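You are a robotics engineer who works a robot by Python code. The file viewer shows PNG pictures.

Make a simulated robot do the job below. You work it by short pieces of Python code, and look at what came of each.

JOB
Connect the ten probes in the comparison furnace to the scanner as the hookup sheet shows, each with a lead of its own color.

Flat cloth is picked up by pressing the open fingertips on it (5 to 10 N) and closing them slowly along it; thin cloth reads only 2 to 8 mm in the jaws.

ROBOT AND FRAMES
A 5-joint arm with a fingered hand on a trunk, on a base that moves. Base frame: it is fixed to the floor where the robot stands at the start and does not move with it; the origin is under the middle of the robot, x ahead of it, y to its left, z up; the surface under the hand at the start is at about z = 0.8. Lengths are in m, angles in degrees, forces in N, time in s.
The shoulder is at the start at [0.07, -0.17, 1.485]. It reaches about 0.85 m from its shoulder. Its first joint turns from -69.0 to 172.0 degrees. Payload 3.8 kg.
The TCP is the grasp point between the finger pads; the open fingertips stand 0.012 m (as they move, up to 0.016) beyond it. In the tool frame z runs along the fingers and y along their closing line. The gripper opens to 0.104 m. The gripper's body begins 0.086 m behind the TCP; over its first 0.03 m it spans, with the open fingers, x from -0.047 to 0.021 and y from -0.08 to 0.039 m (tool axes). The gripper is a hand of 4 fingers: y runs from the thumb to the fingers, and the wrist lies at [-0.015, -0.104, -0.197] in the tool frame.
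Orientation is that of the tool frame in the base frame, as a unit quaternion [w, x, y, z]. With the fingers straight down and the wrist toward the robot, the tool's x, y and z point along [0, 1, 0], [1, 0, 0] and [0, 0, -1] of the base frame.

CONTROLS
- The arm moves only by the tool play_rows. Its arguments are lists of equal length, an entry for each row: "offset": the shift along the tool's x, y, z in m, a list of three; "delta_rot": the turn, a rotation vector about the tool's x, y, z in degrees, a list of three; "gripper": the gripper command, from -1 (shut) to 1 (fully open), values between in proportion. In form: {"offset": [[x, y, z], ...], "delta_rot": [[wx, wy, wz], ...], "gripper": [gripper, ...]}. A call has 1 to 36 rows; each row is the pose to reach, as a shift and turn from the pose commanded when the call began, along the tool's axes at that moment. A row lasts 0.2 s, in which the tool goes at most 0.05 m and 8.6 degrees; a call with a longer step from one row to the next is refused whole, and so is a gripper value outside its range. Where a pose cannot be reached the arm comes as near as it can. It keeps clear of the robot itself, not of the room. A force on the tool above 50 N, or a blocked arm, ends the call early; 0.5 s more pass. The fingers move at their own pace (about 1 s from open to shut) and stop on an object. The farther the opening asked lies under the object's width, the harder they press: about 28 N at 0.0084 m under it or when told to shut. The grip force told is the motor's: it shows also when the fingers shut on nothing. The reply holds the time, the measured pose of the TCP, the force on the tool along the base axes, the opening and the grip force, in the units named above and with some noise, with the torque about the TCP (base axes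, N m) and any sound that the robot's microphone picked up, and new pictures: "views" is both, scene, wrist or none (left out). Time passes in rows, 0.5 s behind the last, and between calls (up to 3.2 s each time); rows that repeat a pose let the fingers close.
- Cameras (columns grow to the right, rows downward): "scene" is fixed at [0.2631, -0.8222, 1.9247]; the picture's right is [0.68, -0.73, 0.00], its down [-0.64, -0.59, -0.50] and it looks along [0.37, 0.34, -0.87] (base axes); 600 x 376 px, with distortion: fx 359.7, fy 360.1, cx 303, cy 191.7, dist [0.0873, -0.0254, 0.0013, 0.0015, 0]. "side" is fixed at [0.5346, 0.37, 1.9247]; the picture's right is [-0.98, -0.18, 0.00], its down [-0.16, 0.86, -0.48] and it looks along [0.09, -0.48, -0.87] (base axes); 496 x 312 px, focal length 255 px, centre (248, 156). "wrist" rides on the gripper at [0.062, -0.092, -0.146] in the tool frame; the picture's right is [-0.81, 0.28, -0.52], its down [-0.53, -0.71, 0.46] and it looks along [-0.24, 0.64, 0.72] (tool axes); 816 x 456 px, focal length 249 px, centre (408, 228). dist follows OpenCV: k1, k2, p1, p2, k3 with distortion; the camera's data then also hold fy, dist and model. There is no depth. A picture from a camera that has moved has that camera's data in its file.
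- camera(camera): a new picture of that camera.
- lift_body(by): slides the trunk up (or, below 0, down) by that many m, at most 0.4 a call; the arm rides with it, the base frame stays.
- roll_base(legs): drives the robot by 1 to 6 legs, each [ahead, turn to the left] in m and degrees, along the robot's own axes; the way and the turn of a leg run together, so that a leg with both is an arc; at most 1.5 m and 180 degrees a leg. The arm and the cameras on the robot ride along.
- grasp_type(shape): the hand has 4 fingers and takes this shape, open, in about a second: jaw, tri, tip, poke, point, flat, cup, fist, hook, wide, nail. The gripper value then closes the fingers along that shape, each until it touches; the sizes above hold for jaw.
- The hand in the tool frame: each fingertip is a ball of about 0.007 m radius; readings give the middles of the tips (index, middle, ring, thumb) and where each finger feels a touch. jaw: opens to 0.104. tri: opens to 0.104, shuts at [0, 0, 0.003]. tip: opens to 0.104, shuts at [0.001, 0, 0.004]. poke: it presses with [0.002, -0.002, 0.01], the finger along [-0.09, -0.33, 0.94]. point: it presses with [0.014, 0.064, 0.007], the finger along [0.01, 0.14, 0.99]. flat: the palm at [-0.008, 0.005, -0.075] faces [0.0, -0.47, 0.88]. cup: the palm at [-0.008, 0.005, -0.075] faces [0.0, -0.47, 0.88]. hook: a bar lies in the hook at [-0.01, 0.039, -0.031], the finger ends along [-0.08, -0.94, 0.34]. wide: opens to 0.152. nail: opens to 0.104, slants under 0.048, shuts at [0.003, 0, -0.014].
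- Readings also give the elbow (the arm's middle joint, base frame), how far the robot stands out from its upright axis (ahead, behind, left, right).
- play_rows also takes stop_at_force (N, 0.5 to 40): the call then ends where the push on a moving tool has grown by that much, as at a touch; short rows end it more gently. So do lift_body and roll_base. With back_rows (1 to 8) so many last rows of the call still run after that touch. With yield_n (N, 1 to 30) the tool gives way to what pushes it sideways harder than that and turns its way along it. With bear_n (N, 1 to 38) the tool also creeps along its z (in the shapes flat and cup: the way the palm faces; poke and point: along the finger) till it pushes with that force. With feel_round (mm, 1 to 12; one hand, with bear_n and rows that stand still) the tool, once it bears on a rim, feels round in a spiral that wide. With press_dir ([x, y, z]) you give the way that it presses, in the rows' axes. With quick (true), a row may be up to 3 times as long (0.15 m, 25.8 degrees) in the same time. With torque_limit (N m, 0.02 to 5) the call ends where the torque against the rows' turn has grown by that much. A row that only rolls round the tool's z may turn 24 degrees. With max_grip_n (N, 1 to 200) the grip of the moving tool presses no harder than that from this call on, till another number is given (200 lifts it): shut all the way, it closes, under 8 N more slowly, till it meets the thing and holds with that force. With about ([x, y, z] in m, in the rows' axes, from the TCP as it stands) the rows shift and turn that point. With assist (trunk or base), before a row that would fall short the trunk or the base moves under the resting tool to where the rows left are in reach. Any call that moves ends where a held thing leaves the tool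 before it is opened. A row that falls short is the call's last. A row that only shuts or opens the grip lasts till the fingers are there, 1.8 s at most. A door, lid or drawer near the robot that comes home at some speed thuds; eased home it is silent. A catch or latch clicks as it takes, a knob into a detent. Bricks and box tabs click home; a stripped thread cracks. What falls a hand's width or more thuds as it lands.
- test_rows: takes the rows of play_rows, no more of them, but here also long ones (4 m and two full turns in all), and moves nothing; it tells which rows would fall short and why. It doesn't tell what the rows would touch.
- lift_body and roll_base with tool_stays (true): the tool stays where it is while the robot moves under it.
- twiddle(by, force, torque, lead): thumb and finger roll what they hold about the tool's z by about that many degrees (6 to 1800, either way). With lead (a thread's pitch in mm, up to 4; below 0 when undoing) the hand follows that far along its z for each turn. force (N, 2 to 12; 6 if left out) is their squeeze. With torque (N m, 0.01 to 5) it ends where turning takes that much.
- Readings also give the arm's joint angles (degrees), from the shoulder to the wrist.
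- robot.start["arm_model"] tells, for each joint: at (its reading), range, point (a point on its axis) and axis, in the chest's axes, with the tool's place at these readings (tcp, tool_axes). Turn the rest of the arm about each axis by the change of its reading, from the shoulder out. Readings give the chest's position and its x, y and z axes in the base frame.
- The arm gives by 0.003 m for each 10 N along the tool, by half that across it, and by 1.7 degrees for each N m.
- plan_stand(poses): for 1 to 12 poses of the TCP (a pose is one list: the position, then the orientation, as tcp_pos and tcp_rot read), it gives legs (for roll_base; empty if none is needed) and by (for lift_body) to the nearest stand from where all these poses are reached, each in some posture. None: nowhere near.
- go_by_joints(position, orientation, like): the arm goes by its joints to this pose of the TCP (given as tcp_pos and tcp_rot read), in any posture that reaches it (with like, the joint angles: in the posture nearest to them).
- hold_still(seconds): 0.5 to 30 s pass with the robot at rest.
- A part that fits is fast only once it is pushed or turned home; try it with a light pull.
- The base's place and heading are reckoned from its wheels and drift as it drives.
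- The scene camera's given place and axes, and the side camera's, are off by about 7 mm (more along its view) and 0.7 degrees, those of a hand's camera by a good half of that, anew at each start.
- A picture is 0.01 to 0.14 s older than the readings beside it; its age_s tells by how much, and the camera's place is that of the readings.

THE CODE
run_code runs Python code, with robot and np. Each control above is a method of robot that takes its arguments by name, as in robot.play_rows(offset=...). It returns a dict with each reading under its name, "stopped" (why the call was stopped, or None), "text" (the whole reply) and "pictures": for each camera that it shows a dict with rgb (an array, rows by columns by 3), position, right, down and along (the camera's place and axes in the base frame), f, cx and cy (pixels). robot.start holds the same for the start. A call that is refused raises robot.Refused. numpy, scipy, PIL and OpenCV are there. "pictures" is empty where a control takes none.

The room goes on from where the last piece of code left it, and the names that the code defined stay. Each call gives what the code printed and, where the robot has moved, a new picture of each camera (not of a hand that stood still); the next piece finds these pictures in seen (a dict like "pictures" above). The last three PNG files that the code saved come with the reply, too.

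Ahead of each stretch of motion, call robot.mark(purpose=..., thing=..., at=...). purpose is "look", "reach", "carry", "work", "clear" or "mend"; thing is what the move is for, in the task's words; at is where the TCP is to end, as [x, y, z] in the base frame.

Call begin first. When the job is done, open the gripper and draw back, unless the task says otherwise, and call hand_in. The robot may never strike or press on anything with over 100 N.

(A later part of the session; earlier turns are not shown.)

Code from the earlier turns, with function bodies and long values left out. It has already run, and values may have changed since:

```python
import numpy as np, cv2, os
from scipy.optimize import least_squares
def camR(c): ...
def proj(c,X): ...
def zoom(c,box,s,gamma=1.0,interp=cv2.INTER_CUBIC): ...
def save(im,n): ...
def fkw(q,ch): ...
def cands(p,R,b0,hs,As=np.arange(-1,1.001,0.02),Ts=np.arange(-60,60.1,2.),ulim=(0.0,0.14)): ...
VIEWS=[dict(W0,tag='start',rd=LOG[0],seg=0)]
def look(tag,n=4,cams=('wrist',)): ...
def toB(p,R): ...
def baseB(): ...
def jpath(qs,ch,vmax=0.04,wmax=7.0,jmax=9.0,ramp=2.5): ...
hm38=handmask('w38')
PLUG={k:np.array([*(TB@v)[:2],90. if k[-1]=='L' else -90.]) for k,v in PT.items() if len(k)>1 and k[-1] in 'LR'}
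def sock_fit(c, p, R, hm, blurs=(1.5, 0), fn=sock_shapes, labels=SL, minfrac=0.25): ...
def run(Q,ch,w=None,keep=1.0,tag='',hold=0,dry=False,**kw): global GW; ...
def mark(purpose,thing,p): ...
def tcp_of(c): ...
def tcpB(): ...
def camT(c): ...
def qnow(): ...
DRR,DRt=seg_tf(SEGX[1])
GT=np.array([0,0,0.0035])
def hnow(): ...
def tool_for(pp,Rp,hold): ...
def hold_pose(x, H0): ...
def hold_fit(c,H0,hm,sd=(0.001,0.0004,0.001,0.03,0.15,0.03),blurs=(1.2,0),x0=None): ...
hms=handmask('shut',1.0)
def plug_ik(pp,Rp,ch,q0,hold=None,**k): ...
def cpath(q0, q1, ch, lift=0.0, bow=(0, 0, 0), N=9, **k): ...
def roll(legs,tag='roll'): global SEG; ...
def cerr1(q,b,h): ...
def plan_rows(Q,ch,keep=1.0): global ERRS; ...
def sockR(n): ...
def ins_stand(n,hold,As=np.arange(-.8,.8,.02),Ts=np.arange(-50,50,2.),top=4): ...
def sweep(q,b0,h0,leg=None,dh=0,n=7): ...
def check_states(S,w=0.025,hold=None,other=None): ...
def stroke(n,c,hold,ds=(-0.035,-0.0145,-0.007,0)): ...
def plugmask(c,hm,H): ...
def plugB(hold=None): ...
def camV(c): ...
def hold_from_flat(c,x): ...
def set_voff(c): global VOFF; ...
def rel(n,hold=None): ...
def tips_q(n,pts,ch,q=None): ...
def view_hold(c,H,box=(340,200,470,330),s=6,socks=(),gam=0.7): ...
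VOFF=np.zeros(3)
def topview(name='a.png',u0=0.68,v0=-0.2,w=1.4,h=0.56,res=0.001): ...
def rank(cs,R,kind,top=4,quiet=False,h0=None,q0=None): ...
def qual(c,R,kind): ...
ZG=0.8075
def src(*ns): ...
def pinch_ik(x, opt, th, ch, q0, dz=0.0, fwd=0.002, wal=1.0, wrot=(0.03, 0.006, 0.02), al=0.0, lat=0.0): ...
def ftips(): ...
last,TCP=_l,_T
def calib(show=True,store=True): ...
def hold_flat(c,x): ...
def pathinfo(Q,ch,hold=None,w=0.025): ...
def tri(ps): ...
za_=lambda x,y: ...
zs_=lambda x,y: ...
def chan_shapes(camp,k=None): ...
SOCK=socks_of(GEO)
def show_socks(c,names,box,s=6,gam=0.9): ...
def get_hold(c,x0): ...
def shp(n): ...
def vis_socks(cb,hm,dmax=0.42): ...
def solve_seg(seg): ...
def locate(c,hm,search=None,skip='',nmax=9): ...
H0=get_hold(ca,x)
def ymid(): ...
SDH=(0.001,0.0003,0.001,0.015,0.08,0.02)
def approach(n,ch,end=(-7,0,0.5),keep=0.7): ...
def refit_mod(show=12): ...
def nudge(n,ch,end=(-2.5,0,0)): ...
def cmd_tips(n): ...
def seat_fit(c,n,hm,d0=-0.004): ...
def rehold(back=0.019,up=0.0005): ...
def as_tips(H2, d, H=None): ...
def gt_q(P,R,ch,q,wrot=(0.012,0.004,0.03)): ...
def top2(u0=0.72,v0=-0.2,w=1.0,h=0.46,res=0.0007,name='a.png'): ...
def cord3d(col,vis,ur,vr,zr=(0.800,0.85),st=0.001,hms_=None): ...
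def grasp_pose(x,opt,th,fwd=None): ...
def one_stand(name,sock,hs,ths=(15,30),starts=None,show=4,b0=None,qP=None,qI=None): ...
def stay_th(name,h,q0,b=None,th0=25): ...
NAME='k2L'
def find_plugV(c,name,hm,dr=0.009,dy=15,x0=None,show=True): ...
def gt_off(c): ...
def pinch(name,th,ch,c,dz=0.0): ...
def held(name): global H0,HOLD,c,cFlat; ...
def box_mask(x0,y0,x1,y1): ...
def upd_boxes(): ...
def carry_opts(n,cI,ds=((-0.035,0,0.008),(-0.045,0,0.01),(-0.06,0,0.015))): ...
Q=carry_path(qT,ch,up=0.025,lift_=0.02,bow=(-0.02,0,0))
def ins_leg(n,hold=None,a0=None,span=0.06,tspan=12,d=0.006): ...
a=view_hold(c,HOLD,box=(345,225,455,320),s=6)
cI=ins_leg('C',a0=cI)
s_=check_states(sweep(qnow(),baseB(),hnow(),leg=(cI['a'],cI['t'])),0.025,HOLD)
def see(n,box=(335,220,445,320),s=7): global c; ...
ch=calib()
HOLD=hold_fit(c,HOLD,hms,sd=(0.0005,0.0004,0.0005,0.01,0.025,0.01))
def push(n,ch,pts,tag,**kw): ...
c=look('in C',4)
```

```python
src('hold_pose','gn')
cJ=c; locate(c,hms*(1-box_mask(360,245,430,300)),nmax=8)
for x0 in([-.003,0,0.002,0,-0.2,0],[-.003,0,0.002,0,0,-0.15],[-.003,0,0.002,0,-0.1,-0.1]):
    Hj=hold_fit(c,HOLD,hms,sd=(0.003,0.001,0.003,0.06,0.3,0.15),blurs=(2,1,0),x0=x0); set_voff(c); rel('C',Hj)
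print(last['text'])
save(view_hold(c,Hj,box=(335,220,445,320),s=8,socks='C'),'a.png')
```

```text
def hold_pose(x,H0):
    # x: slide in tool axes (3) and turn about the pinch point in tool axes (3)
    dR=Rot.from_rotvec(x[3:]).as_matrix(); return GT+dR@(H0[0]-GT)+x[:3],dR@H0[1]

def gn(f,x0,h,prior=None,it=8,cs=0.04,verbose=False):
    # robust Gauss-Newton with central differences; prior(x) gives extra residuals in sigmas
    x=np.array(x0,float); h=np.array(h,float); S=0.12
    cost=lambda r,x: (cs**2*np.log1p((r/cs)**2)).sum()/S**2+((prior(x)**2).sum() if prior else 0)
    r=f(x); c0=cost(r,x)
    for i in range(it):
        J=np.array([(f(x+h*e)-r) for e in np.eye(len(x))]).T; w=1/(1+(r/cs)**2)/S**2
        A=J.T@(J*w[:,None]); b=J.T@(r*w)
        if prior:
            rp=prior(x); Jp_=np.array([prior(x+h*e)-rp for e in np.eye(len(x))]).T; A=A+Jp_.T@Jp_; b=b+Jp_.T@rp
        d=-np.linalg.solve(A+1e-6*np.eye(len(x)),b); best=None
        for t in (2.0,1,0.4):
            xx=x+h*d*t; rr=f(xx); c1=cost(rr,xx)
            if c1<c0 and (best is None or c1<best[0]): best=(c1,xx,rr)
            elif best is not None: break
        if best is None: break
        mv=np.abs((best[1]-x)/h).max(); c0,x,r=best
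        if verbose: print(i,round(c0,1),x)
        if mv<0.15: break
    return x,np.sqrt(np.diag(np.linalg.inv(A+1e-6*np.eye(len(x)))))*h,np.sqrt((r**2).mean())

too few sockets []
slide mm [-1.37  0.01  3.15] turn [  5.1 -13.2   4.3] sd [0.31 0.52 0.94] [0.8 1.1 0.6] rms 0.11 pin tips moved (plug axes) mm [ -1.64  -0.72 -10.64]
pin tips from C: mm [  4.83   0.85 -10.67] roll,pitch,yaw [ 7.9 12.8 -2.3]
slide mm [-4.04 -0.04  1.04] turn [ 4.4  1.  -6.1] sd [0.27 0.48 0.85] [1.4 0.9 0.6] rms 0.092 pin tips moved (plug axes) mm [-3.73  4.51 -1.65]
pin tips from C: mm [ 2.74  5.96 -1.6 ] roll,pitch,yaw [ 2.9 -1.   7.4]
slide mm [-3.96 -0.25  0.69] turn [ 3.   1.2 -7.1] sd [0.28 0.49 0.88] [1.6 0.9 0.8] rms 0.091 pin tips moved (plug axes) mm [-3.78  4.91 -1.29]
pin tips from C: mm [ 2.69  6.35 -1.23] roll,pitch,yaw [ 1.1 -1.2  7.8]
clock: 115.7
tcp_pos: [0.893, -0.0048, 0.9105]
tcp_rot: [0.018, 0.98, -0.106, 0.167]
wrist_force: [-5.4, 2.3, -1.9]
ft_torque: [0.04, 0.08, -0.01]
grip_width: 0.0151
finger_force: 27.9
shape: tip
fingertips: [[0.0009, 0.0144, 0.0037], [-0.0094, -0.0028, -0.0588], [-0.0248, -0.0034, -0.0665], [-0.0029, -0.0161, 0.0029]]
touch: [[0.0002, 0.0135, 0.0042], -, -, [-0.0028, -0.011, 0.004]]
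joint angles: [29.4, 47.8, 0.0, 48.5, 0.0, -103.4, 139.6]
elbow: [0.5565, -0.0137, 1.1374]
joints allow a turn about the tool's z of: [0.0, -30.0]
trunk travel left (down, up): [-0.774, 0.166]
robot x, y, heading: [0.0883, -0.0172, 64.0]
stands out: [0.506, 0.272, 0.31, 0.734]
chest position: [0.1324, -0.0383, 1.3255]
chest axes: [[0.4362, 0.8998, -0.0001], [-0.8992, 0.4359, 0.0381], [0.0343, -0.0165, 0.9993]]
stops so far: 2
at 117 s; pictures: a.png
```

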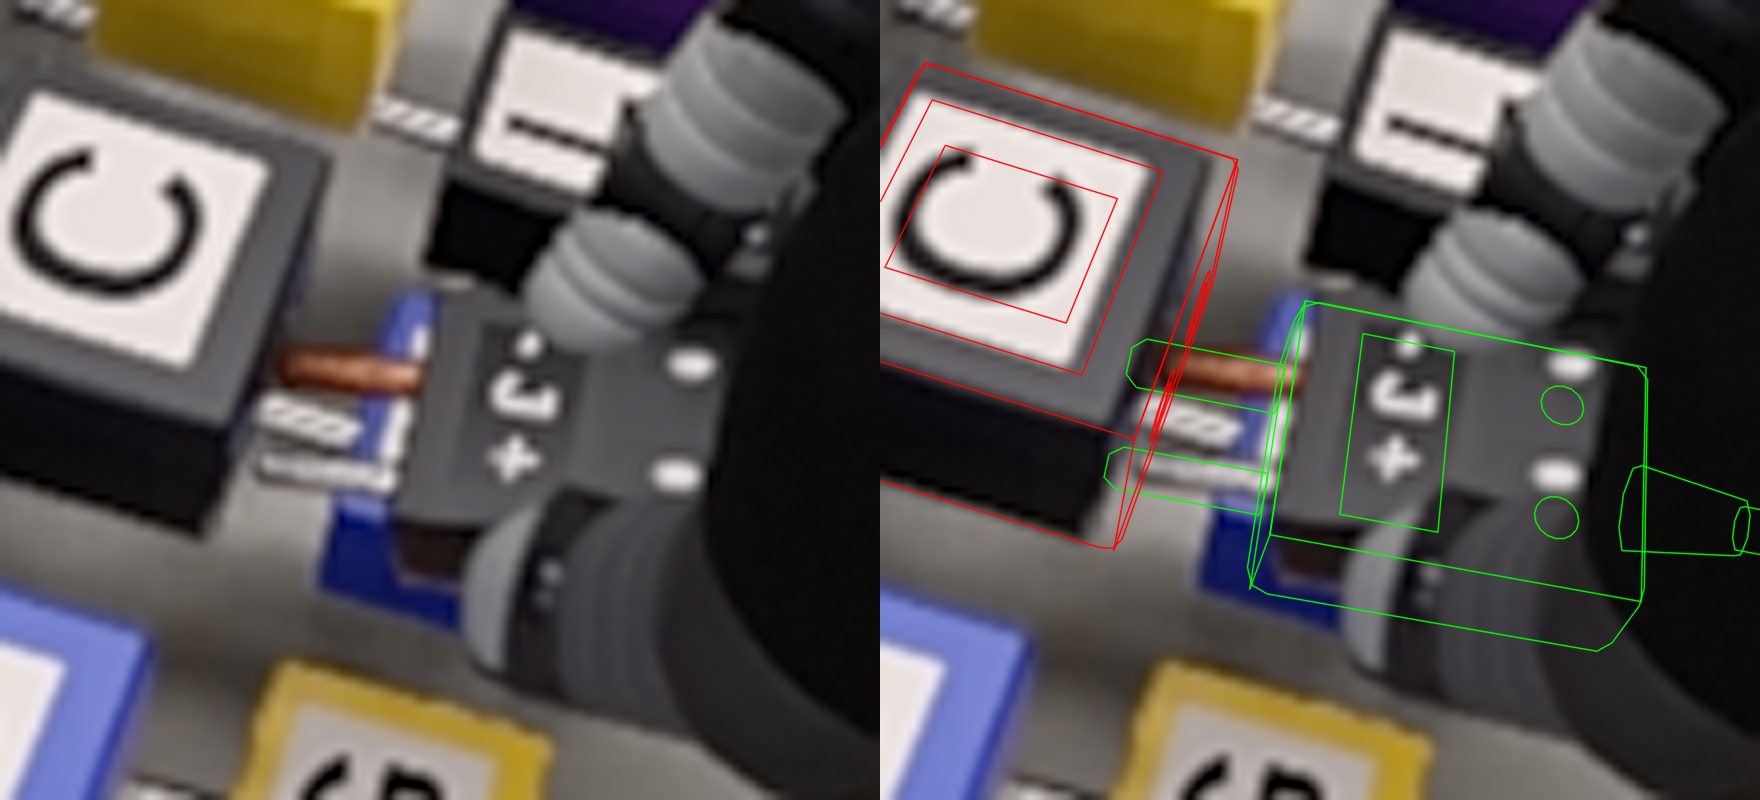

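```python
def vis_socks(cb,hm,dmax=0.42):
    out=[]
    for n,p in SOCK.items():
        Y=camR(cb)@(p-cb['position'])
        if Y[2]<0.05 or np.linalg.norm(Y)>dmax or (not n.isalpha() and p[0]-cb['position'][0]<0.25*np.linalg.norm(Y)): continue
        uv=proj(cb,p+np.array([[0,.016,.012],[0,-.016,.012],[0,.016,-.012],[0,-.016,-.012],[0,0,0],[0.03*n.isalpha(),0,.012 if n.isalpha() else .03]]))
        if (uv<3).any() or (uv>[812,452]).any(): continue
        if hm[uv[:,1].astype(int),uv[:,0].astype(int)].sum()>=4: out.append((np.linalg.norm(Y),n))
    return [n for d,n in sorted(out)]
mJ=hms*(1-box_mask(368,250,430,300)); locate(c,mJ,skip='C'); print('C at',sock_fit(camV(c),SOCK['C'],np.eye(3),mJ)[0]-proj(camV(c),SOCK['C']))
cA=VIEWS[[i for i,v in enumerate(VIEWS) if v['tag']=='at C'][0]]; locate(cA,plugmask(cA,hms,HOLD),skip='C',search=False); print('C at',sock_fit(camV(cA),SOCK['C'],np.eye(3),plugmask(cA,hms,HOLD))[0]-proj(camV(cA),SOCK['C']))
set_voff(cA); p_,R_=toB(*tcp_of(cA)); print('tips at line-up',((p_+R_@(HOLD[0]+HOLD[1]@[0.0145,0,0])+VOFF-SOCK['C'])*1000).round(2))
def pnp(c,pts,H,sd=(0.003,0.001,0.003,0.1,0.4,0.15)):
    ct=camT(c); X=np.array([p[0] for p in pts])/1000; U=np.array([p[1] for p in pts])
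    def f(x): p,R=hold_pose(x,H); return np.r_[(proj(ct,p+X@R.T)-U).ravel()/0.4,x/np.array(sd)]
    s=least_squares(f,np.zeros(6),x_scale=[1e-3]*3+[.02]*3); print('slide',(s.x[:3]*1000).round(1),'turn',np.degrees(s.x[3:]).round(1),'px',(s.fun[:-6]*0.4).round(1)); return hold_pose(s.x,H)
z8=lambda x,y:(335+x/8,220+y/8)
Hj=pnp(c,[((14.4,-5.6,0),z8(278,366)),((14.4,5.6,0),z8(253,466)),((-26.4,-5.9,6.4),z8(690,364)),((-26.4,5.9,6.4),z8(676,474)),((-.6,-12.3,5.8),z8(432,292)),((-.6,12.3,5.8),z8(395,518)),((-.6,12.3,-5.8),z8(402,577))],HOLD)
set_voff(c); rel('C',Hj); save(view_hold(c,Hj,box=(335,220,445,320),s=8,socks='C'),'a.png')
```

```text
located: shift [-0.6 -0.1 -0. ] view [-0.8 -0.1 -0.7 -0.5  0.6 -1.2] px {'B': 0.08, 'D': 0.36, 'F': 0.26, 'G': 0.42, 'E': 0.16}
C at [ 0.2548 -0.2156]
located: shift [-0.  0.  0.] view [ 0.8 -0.4  0.3  0.2 -0.8  0.6] px {'B': 0.11, 'D': 0.26, 'F': 0.15, 'G': 0.37, 'E': 0.13, 'M': 0.21}
C at [ 0.232  -0.0282]
tips at line-up [-1.82  0.58  2.29]
slide [-3.4  2.1 -1.6] turn [  0.1 -14.   -6. ] px [-0.1  0.2 -0.1  0.3  0.1  0.   0.6  0.2  0.1 -0.2 -0.8 -0.1 -0.  -0.2]
pin tips from C: mm [-0.73  2.3  -8.29] roll,pitch,yaw [-0.2 14.2  5.8]
at 117 s; pictures: a.png
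```

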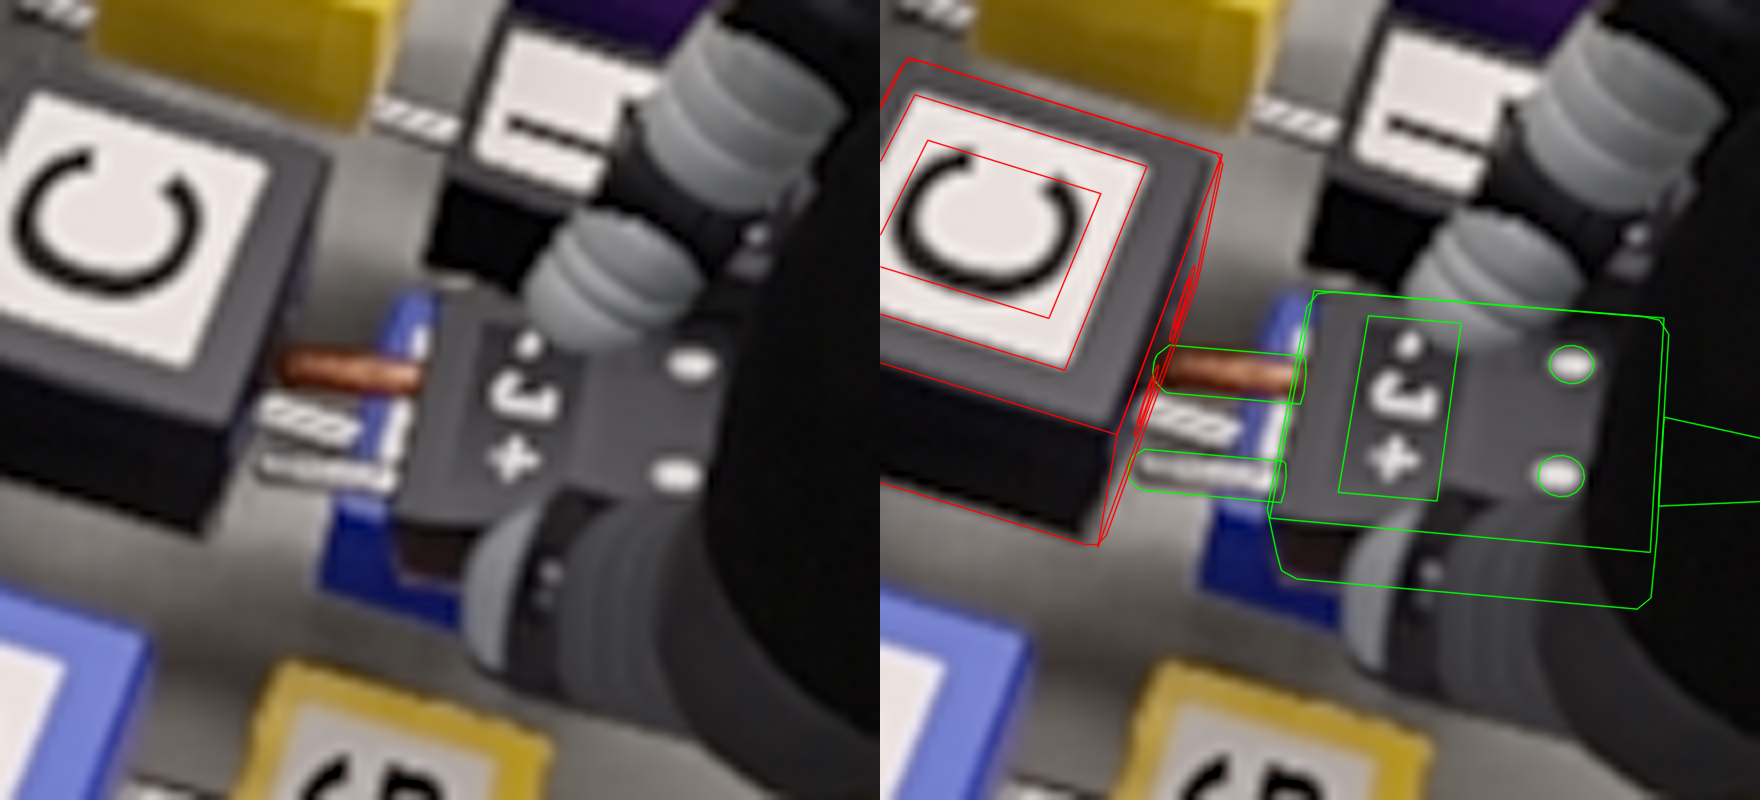

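```python
rel('C',HOLD)
for dy in(0,3):
    Ht=hold_pose(np.r_[0.0015*dy/3,0,0,0,0,np.radians(dy)],Hj)
    q,e,rv=plug_ik(SOCK['C']-[0.012,0,0],np.eye(3),ch,qnow(),Ht,wrot=(0.012,0.025,0.025)); print('here',q.round(),e.round(4),rv.round(1),cerr1(q,baseB(),hnow())[0].round(3))
cs=ins_stand('C',Hj,top=4)
for c_ in cs: stroke('C',c_,Hj)
```

```text
pin tips from C: mm [ 4.99  1.01 -0.66] roll,pitch,yaw [0.8 0.1 0.1]
here [  21.   48.   59. -103.  157.] [-0. -0.  0.] [2.9 0.2 0.2] 0.023
here [  19.   48.   61. -103.  156.] [-0. -0.  0.] [3.7 0.3 0.3] 0.024
a 0.003 t 2.0 h 1.326 b [ 0.096 -0.001 74.164] q [  19.   49.   57. -103.  158.] k [-0.9 -1.3  0.5] ax [0.9 0.2 0.4] s 0.17 gap 20 qc 1.6 tot 2.4
a -0.040 t 5.6 h 1.280 b [ 0.085 -0.042 77.754] q [  25.   53.   55. -107.  155.] k [-1.1 -1.5  0.4] ax [0.9 0.1 0.5] s 0.18 gap 17 qc 2.8 tot 4.3
a 0.000 t 3.9 h 1.360 b [ 0.096 -0.004 76.04 ] q [ 19.  48.  50. -97. 160.] k [-1.  -1.3  0.7] ax [0.9 0.3 0.4] s 0.16 gap 22 qc 1.8 tot 4.4
a -0.080 t 9.8 h 1.240 b [ 0.078 -0.082 81.975] q [  29.   57.   51. -109.  152.] k [-1.2 -1.6  0.2] ax [ 0.8 -0.   0.5] s 0.18 gap 19 qc 4.7 tot 6.6
    -35: rot [-1.7 -0.6 -0.6] q4 -109 err 19 | -14: rot [-0.4 -0.1 -0.2] q4 -105 err 20 | -7: rot [0.2 0.  0.1] q4 -103 err 20 | 0: rot [0.7 0.2 0.3] q4 -101 err 21
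    -35: rot [-2.2 -0.5 -1. ] q4 -113 err 15 | -14: rot [-0.5 -0.1 -0.3] q4 -108 err 16 | -7: rot [0.2 0.  0.1] q4 -106 err 17 | 0: rot [0.8 0.1 0.4] q4 -104 err 18
    -35: rot [-1.9 -0.7 -0.6] q4 -103 err 21 | -14: rot [-0.5 -0.1 -0.2] q4 -98 err 22 | -7: rot [0.2 0.  0.1] q4 -97 err 23 | 0: rot [0.8 0.2 0.3] q4 -95 err 23
    -35: rot [-2.7 -3.2 -0.4] q4 -114 err 13 | -14: rot [-0.6  0.  -0.4] q4 -110 err 18 | -7: rot [ 0.2 -0.   0.1] q4 -108 err 19 | 0: rot [ 0.9 -0.1  0.6] q4 -106 err 20
at 117 s; pictures: none, as the robot has not moved
```

```python
HOLD=hold_pose(np.r_[0.001,0,0,0,0,np.radians(2)],Hj); set_voff(c); tp,rv=rel('C')
q0=qnow(); p0,R0=plugB(); qa=plug_ik(p0-[0.008,0,0],R0,ch,q0,wrot=(0.012,0.025,0.025))[0]
Qe,rv=tips_q('C',[(-12,0,0)],ch,q=cs[0]['q']); Q=jpath([q0,qa,Qe[0]],ch,vmax=0.008,wmax=4,ramp=1.5); print(rv.round(1),[((fkw(q,ch)[2]+fkw(q,ch)[3]@(HOLD[0]+HOLD[1]@[0.0145,0,0])+VOFF-SOCK['C'])*1000).round().tolist() for q in Q])
mark('mend','second black plug at probe C',fkw(Q[-1],ch)[2])
run(Q,ch,tag='back off C'); c=look('off C',8); locate(c,hms*(1-box_mask(360,245,430,300))); ch=calib(); print(last['fingertips'])
save(view_hold(c,HOLD,box=(335,220,445,320),s=8,socks='C'),'a.png')
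```

```text
pin tips from C: mm [ 0.26  1.46 -7.92] roll,pitch,yaw [ 0.7 14.1  4. ]
[2.5 0.2 0.2] [[-1.0, 2.0, -9.0], [-7.0, 1.0, -8.0], [-8.0, 4.0, -5.0], [-9.0, 4.0, -3.0], [-10.0, 3.0, -2.0], [-11.0, 1.0, -0.0], [-12.0, -0.0, 0.0]]
[back off C] 7 rows; miss mm [-2.1 -2.4 -2.2] deg [-0.3   0.3  -0.44]
tcpB [0.8755 0.1194 0.9083] q [  17.6   47.5   64.1 -106.3  157.7] F [ 0.2544  0.3396 -0.5   ] w 0.0141 ff 12.8 base [ 0.096 -0.004 72.164] tilt [ 2.14 -0.68] stop None
['touch: [[-0.0005, 0.0147, 0.0042], -, -, [0.0018, -0.0105, 0.0031]]']
located: shift [ 0.1 -0.3 -0. ] view [ 0.2 -1.  -0.1 -1.4 -0.2 -0.4] px {'B': 0.02, 'C': 0.11, 'D': 0.28, 'F': 0.26, 'G': 0.34, 'E': 0.12, 'M': 0.13}
calib dp [1.9 3.1 0.8] dr [ 0.2 -0.2  0.3] err 23.8 bias [-4.  -0.2  7.8 -8.2  3.3]
[[-0.0004, 0.0149, 0.0039], [-0.0094, -0.0014, -0.0597], [-0.0251, -0.002, -0.0665], [0.0033, -0.0158, 0.0028]]
at 119 s; pictures: scene, wrist, side, a.png
```

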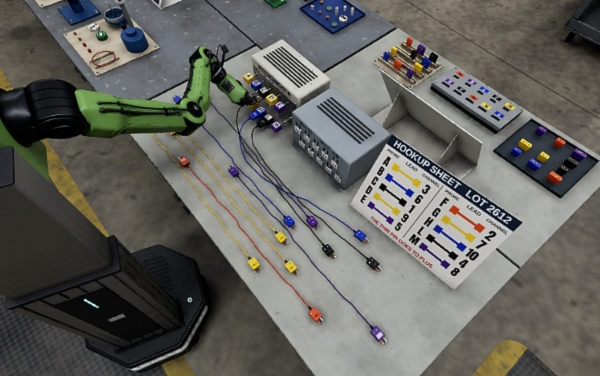

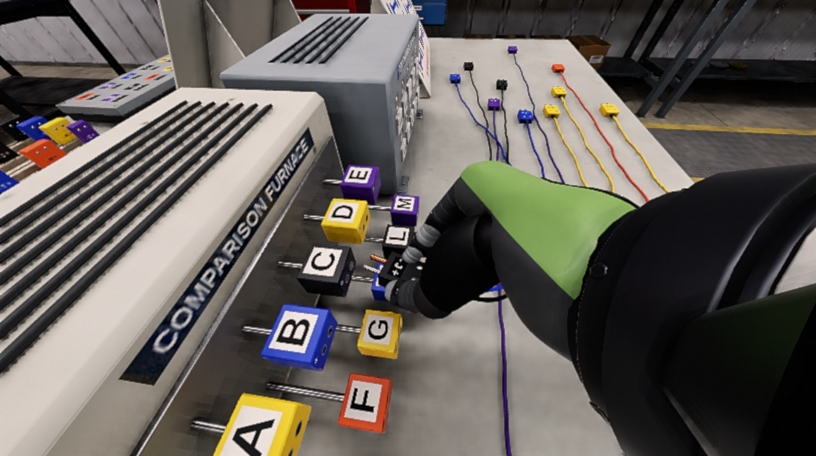

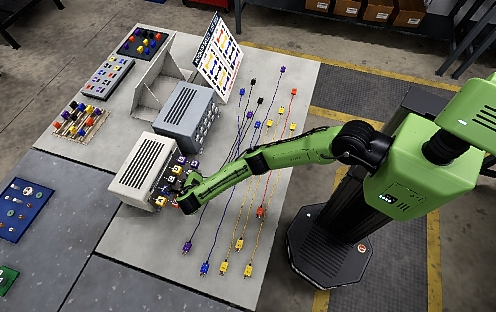

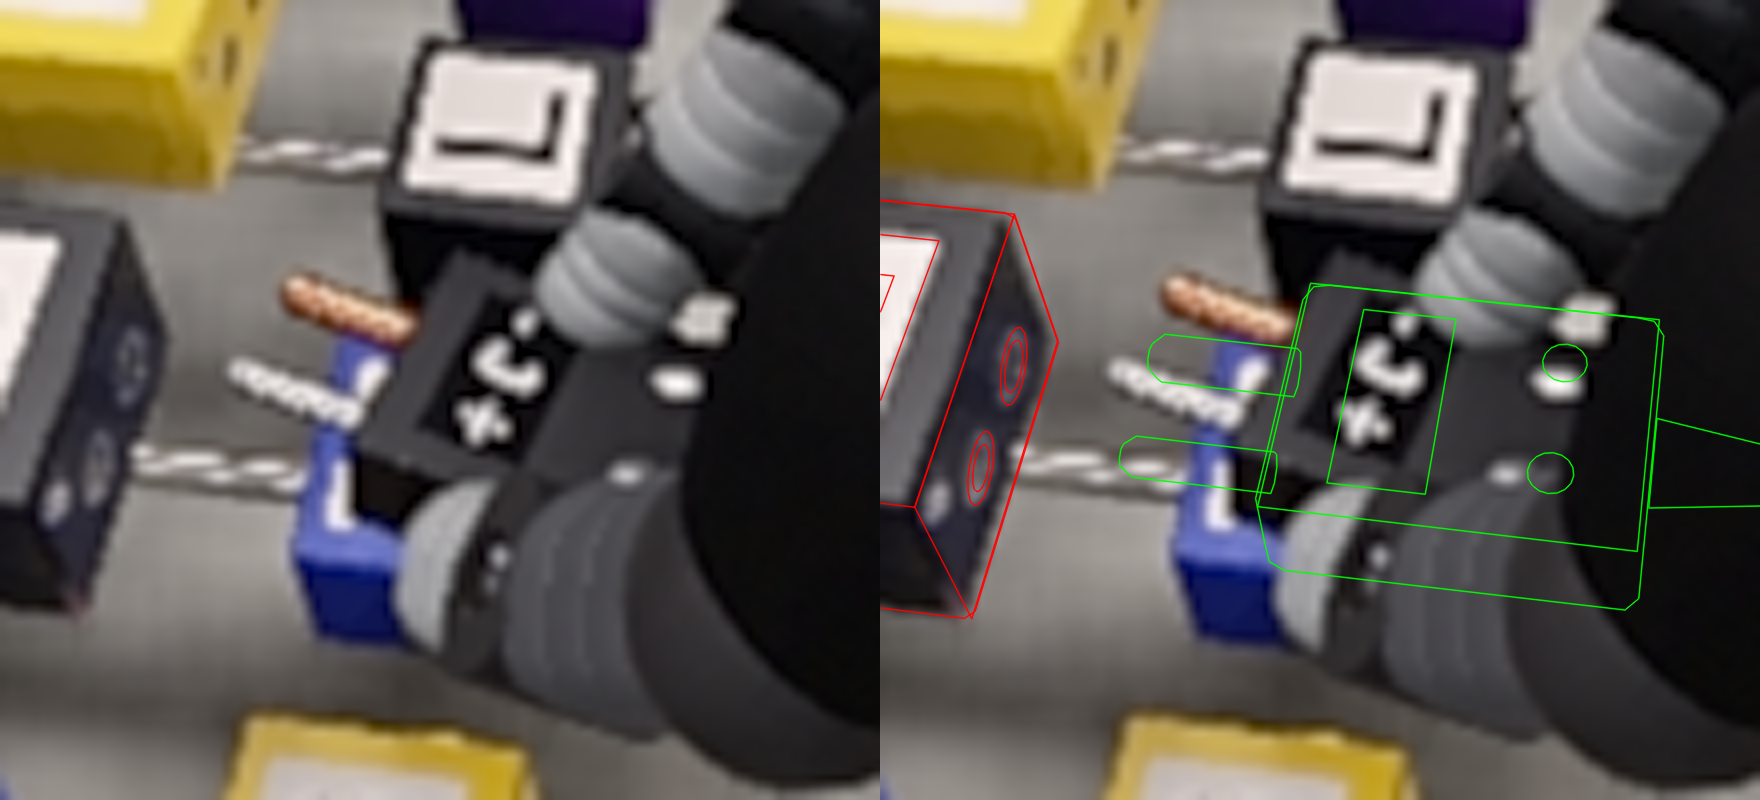

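```python
Hk=pnp(c,[((14.4,-5.6,0),z8(283,286)),((14.4,5.6,0),z8(230,368)),((-26.4,-5.9,6.4),z8(678,384)),((-26.4,5.9,6.4),z8(626,474)),((-.6,-12.3,5.8),z8(460,251)),((-.6,12.3,5.8),z8(355,455)),((-.6,12.3,-5.8),z8(358,510))],HOLD,sd=(0.003,0.002,0.003,0.15,0.4,0.3))
def hinfo(H): 
    print('pinch in plug axes',(H[1].T@(GT-H[0])*1000).round(1),'tool y in plug axes',H[1][1].round(3),'theta',round(float(np.degrees(np.arcsin(H[1][2,0]))),1),'fingertips in plug axes',((np.array(last['fingertips'])[[0,3]]-H[0])@H[1]*1000).round(1).tolist())
set_voff(c); rel('C',Hk); hinfo(Hk)
hmk=hms.copy(); cv2.circle(hmk,(412,255),12,0,-1)
Hk2=hold_fit(c,Hk,hmk,sd=(0.001,0.001,0.001,0.06,0.06,0.04),blurs=(0.6,0)); rel('C',Hk2); hinfo(Hk2); hinfo(H0)
save(view_hold(c,Hk2,box=(345,230,435,305),s=10,socks='C'),'a.png')
```

```text
slide [1.  2.1 3.1] turn [-4.6  5.3 10.8] px [ 0.6 -0.1  1.   0.6 -0.3 -0.5  1.3  1.  -1.1 -0.3 -0.7 -0.8 -0.8  0.1]
pin tips from C: mm [-11.19 -12.26  -1.4 ] roll,pitch,yaw [  3.4  -4.7 -12. ]
pinch in plug axes [-18.    3.1   5. ] tool y in plug axes [ 0.067 -0.998  0.014] theta 28.0 fingertips in plug axes [[-17.1, -11.8, 4.6], [-16.4, 19.1, 6.9]]
slide mm [-0.07  0.17  0.57] turn [ 3.3 -0.8  3. ] sd [0.18 0.27 0.44] [0.6 0.7 0.6] rms 0.092 pin tips moved (plug axes) mm [ 0.04 -0.41 -1.4 ]
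pin tips from C: mm [-11.11 -12.6   -2.82] roll,pitch,yaw [  7.9  -4.  -12.9]
pinch in plug axes [-18.2   3.3   5.5] tool y in plug axes [ 0.086 -0.992  0.09 ] theta 29.2 fingertips in plug axes [[-17.1, -11.5, 6.3], [-17.0, 19.4, 6.3]]
pinch in plug axes [-19.1  -0.8   3.8] tool y in plug axes [-0.07  -0.998 -0.001] theta 21.9 fingertips in plug axes [[-20.3, -15.6, 3.2], [-15.2, 14.8, 5.7]]
at 119 s; pictures: a.png
```

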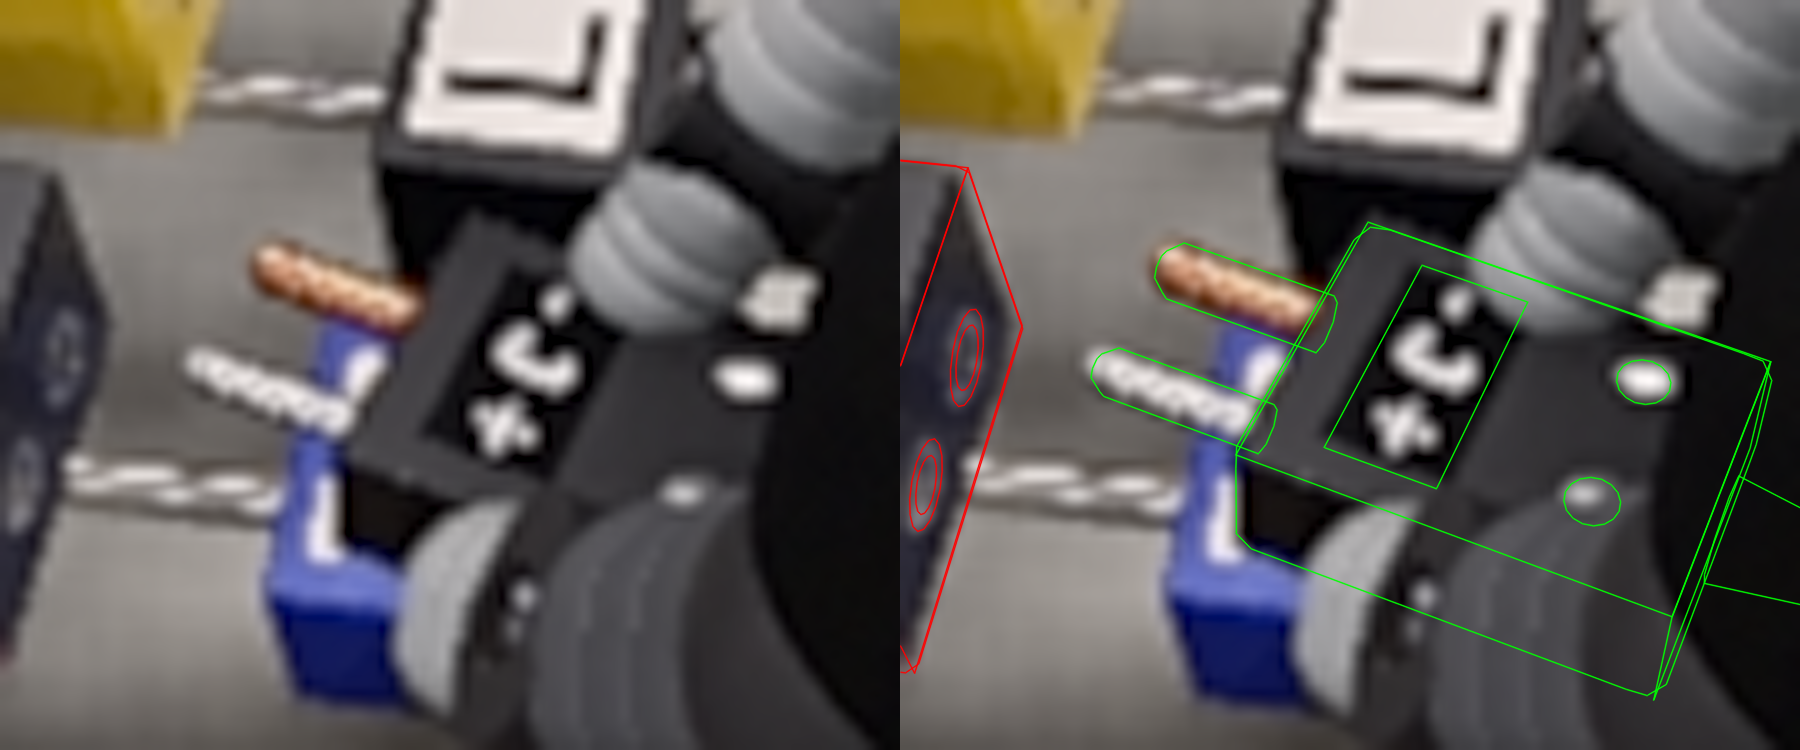

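```python
HOLD=hold_pose(np.r_[0.0003,-0.0006,-0.001,0,0,0],Hk)
out=[]
for u in(0.72,0.74,0.76,0.80,0.82):
  for v in(0.14,0.18,0.22,0.26):
    for y0,q0 in((20,[20,40,60,-90,150]),(60,[-10,50,85,-70,140]),(90,[-44,66,96,-45,140])):
        q=np.array(q0,float); y=y0
        for i in range(4): q,e,rv=pinch_ik([u,v,y],'L',25,ch,q,wrot=(0.03,0.01,0.001)); y+=rv[2]
        if np.abs(rv).max()<1.5 and np.abs(e).max()<1:
            c_=dict(a=0,t=0,h=hnow(),b=baseB(),q=q); qual(c_,grasp_pose([u,v,y],'L',25)[1],'pick'); c_['gap']=cerr1(q,baseB(),hnow())[0]
            if not any(o[:2]==(u,v) and abs(o[2]-y)<3 for o in out): out.append((u,v,y,c_)); print(u,v,round(y),q.round(),'k',c_['k'].round(1),round(c_['smin'],2),'gap',round(c_['gap']*1000),'qc',round(c_['qc'],1))
topview('a.png',0.76,0.05,0.7,0.32,0.0006)
```

```text
0.72 0.18 105 [-34.  58.  97. -36. 116.] k [ 0.6  0.8 -0. ] 0.11 gap 20 qc 0.1
0.72 0.22 94 [-22.  47.  97. -51. 110.] k [0.6 0.1 0.5] 0.12 gap 22 qc 0.2
0.72 0.26 94 [-13.  42.  93. -54. 102.] k [ 0.6 -0.1  0.5] 0.14 gap 24 qc 0.2
0.74 0.18 91 [-29.  54.  96. -48. 120.] k [0.6 0.3 0.4] 0.11 gap 20 qc 0.2
0.74 0.22 89 [-19.  47.  94. -54. 112.] k [ 0.6 -0.1  0.6] 0.13 gap 22 qc 0.2
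0.74 0.26 90 [-11.  42.  90. -55. 103.] k [ 0.6 -0.2  0.6] 0.14 gap 24 qc 0.2
0.76 0.14 -15 [  19.   34.   57. -112.  170.] k [ 0.4  1.1 -0.5] 0.15 gap 29 qc 9.2
0.76 0.14 74 [-29.  54.  97. -60. 133.] k [ 0.6 -0.   0.7] 0.12 gap 22 qc 0.3
0.76 0.14 79 [-32.  56.  96. -55. 132.] k [0.6 0.2 0.6] 0.1 gap 19 qc 0.2
0.76 0.18 80 [-23.  51.  94. -57. 123.] k [ 0.6 -0.1  0.7] 0.12 gap 23 qc 0.3
0.76 0.22 83 [-15.  46.  91. -57. 113.] k [ 0.6 -0.2  0.6] 0.13 gap 25 qc 0.3
0.76 0.26 87 [ -8.  42.  87. -56. 104.] k [ 0.6 -0.3  0.6] 0.13 gap 28 qc 0.2
0.8 0.14 47 [-12.  46.  86. -79. 138.] k [ 0.4 -0.7  0.9] 0.15 gap 37 qc 0.5
0.8 0.18 66 [-13.  47.  86. -66. 125.] k [ 0.5 -0.5  0.8] 0.14 gap 38 qc 0.4
0.8 0.22 74 [ -8.  45.  83. -60. 115.] k [ 0.5 -0.4  0.7] 0.13 gap 40 qc 0.3
0.8 0.26 80 [ -2.  42.  79. -56. 105.] k [ 0.5 -0.4  0.6] 0.13 gap 44 qc 0.3
0.82 0.14 42 [ -6.  45.  80. -81. 138.] k [ 0.2 -0.8  0.8] 0.15 gap 42 qc 0.5
0.82 0.18 61 [ -8.  46.  81. -67. 125.] k [ 0.4 -0.6  0.8] 0.14 gap 46 qc 0.4
0.82 0.22 71 [ -4.  45.  78. -60. 115.] k [ 0.4 -0.5  0.7] 0.13 gap 50 qc 0.3
0.82 0.26 78 [  2.  42.  74. -56. 105.] k [ 0.4 -0.5  0.6] 0.12 gap 56 qc 0.3
at 119 s; pictures: a.png
```

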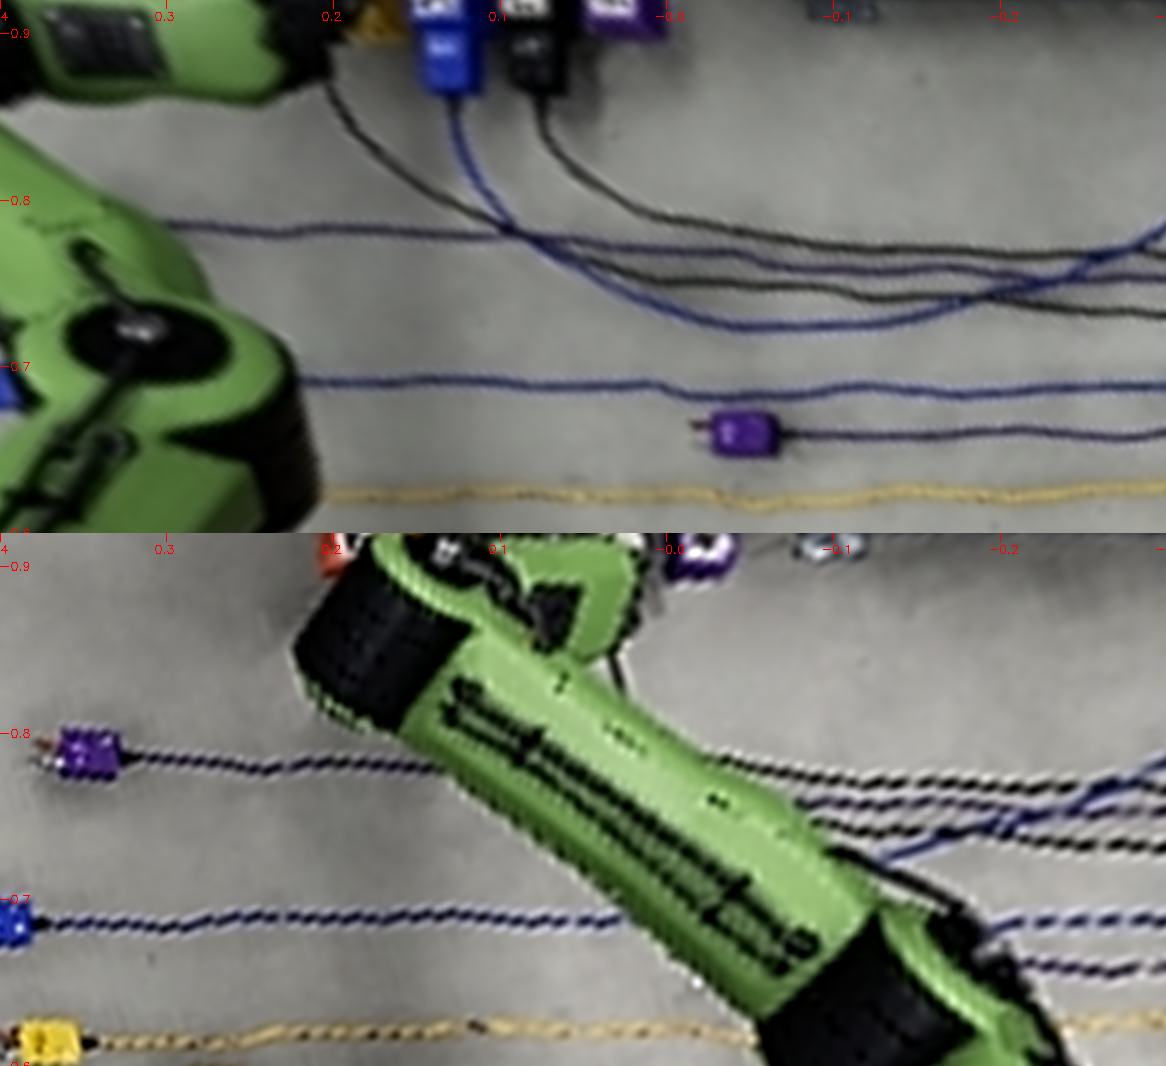

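```python
xs=np.array([0.737,0.175,91.]); q=np.array([-29,54,96,-48,120.]); TH=26
qD,e,rv=pinch_ik(xs,'L',TH,ch,q,0.007); print(qD.round(),e.round(1),rv.round(1))
qA,e,rv=pinch_ik(xs,'L',TH,ch,qD,0.035,wrot=(0.02,0.02,0.02)); print(qA.round(),rv.round(1))
Q1=cpath(qnow(),qA,ch,lift=0.012,bow=(-0.015,0,0)); Q=jpath([qnow()]+list(Q1[2:-3:3])+[qA,qD],ch,ramp=4,wmax=6); pathinfo(Q,ch,HOLD); print(np.array([fkw(q,ch)[2] for q in Q]).round(3)[::3])
mark('mend','second black plug, set down to grip it anew',fkw(qD,ch)[2])
run(Q,ch,keep=0,tag='set down'); print(ERRS,ftips()); ch=calib()
c=look('set down',4); save(zoom(c,(335,220,455,330),7,0.7)[0],'a.png')
```

```text
[-31.  56.  99. -49. 123.] [ 0. -0.  0.] [0.1 1.2 0. ]
[-36.  63. 104. -51. 133.] [-0.4 -0.2  0. ]
21 rows gear 0.024 fu bench 0.001 arm 0.19 | first rows z [np.float64(0.908), np.float64(0.908), np.float64(0.907), np.float64(0.904)] max gap 0.028
[[0.872 0.121 0.908]
 [0.842 0.13  0.904]
 [0.81  0.139 0.896]
 [0.788 0.147 0.888]
 [0.769 0.155 0.877]
 [0.749 0.167 0.858]
 [0.738 0.172 0.834]]
[set down] 21 rows; miss mm [3.5 2.9 3.1] deg [ 0.42 -0.44  0.17]
tcpB [0.7404 0.1754 0.8208] q [-30.6  56.2  98.6 -49.5 123.3] F [-0.3253  0.1554 -0.1   ] w 0.0152 ff 12.6 base [ 0.096 -0.004 72.155] tilt [ 2.14 -0.68] stop None
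['touch: [[0.0001, 0.0133, 0.004], -, -, [0.0005, -0.0125, 0.003]]']
[24, 23, 23, 22, 22, 20, 19, 18, 16, 15, 14, 13, 12, 12, 11, 11, 11, 11, 12, 13, 13] [[0.7539 0.176  0.817 ]
 [0.7234 0.1791 0.819 ]]
calib dp [-4.1 -3.6 -4.1] dr [-0.4  0.4 -0.2] err 18.9 bias [-0.8  2.2  7.1 -7.3  1.2]
at 123 s; pictures: scene, wrist, side, a.png
```

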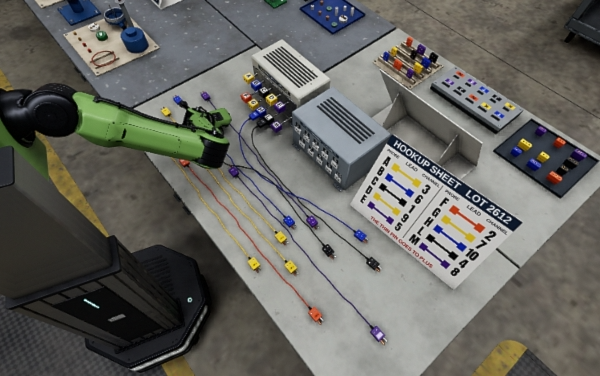

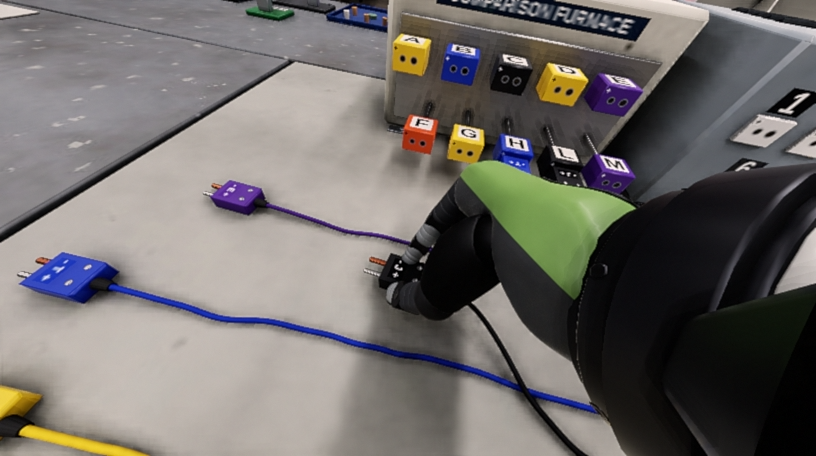

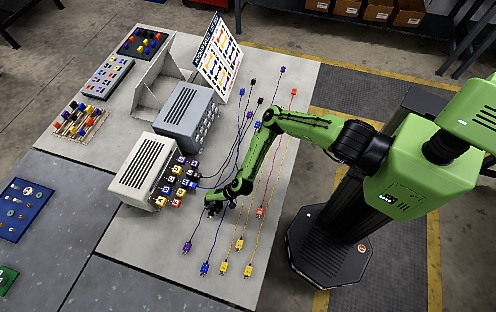

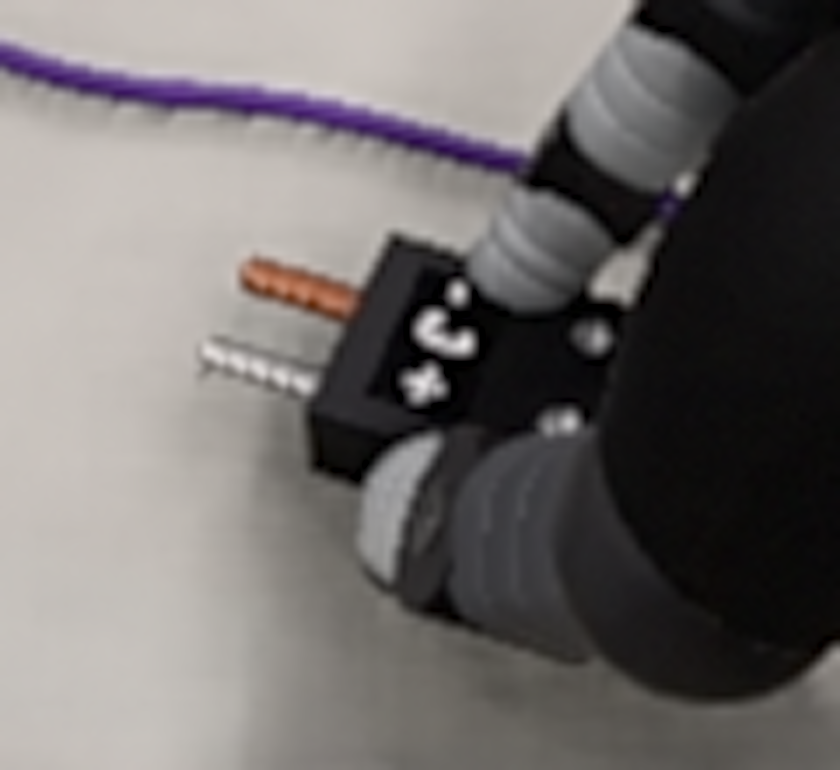

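```python
p,R=tcpB(); G=p+R@GT; q0=qnow(); q1,rv=gt_q([G[0],G[1],ZG+0.0035],R,ch,q0,wrot=(0.02,0.02,0.02))
run([q0+(q1-q0)*s for s in(0.5,0.9,1,1)],ch,w=[0,0,0,0.038],tag='put down'); print(ftips()); ch=calib()
c=look('lying k2L',6); locate(c,hm38); p,R=plugB(); x0=np.r_[(p-R@[0.0175,0,0])[:2],np.degrees(np.arctan2(R[1,0],R[0,0]))]
PLUG[NAME]=x=find_plugV(c,NAME,hm38,x0=x0); save(view_hold(c,hold_from_flat(c,x),box=(335,220,455,330),s=7),'a.png')
TH,cP=stay_th(NAME,hnow(),qnow())
```

```text
[put down] 4 rows; miss mm [ 0.1 -0.4  0.1] deg [-0.05 -0.13  0.02]
tcpB [0.7405 0.175  0.8143] q [-29.7  55.1  97.5 -48.9 121.9] F [ 0.2825  0.8487 -0.4   ] w 0.0359 ff 0.1 base [ 0.096 -0.004 72.155] tilt [ 2.14 -0.68] stop None
[[0.7669 0.1748 0.8097]
 [0.7134 0.1789 0.8113]]
calib dp [-5.  -3.1 -4.1] dr [-0.3  0.5 -0.2] err 19.3 bias [-1.   2.3  7.  -7.1  1.2]
located: shift [0.1 0.  0. ] view [ 0.3  0.   0.5 -0.8 -0.9  0.4] px {'F': 0.06, 'G': 0.07, 'H': 0.22, 'B': 0.03, 'A': 0.11, 'C': 0.01, 'L': 0.34, 'D': 0.04, 'E': 0.03}
k2L [ 0.746   0.1861 50.302 ] sd [0.06 0.05 0.19] rms 0.046 seen 0.75 moved [  2.7  10.  -31.1]
theta 7.4 resid [-0. -0.  0.] [0.9 0.  0.1]
a 0.000 t 0.0 h 1.326 b [ 0.096 -0.004 72.162] q [  2.  38.  84. -96. 116.] k [ 0.3 -1.   0.6] ax [0.6 0.8 0.1] s 0.16 gap 40 qc 0.3 tot 0.0
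at 125 s; pictures: scene, wrist, side, a.png
```

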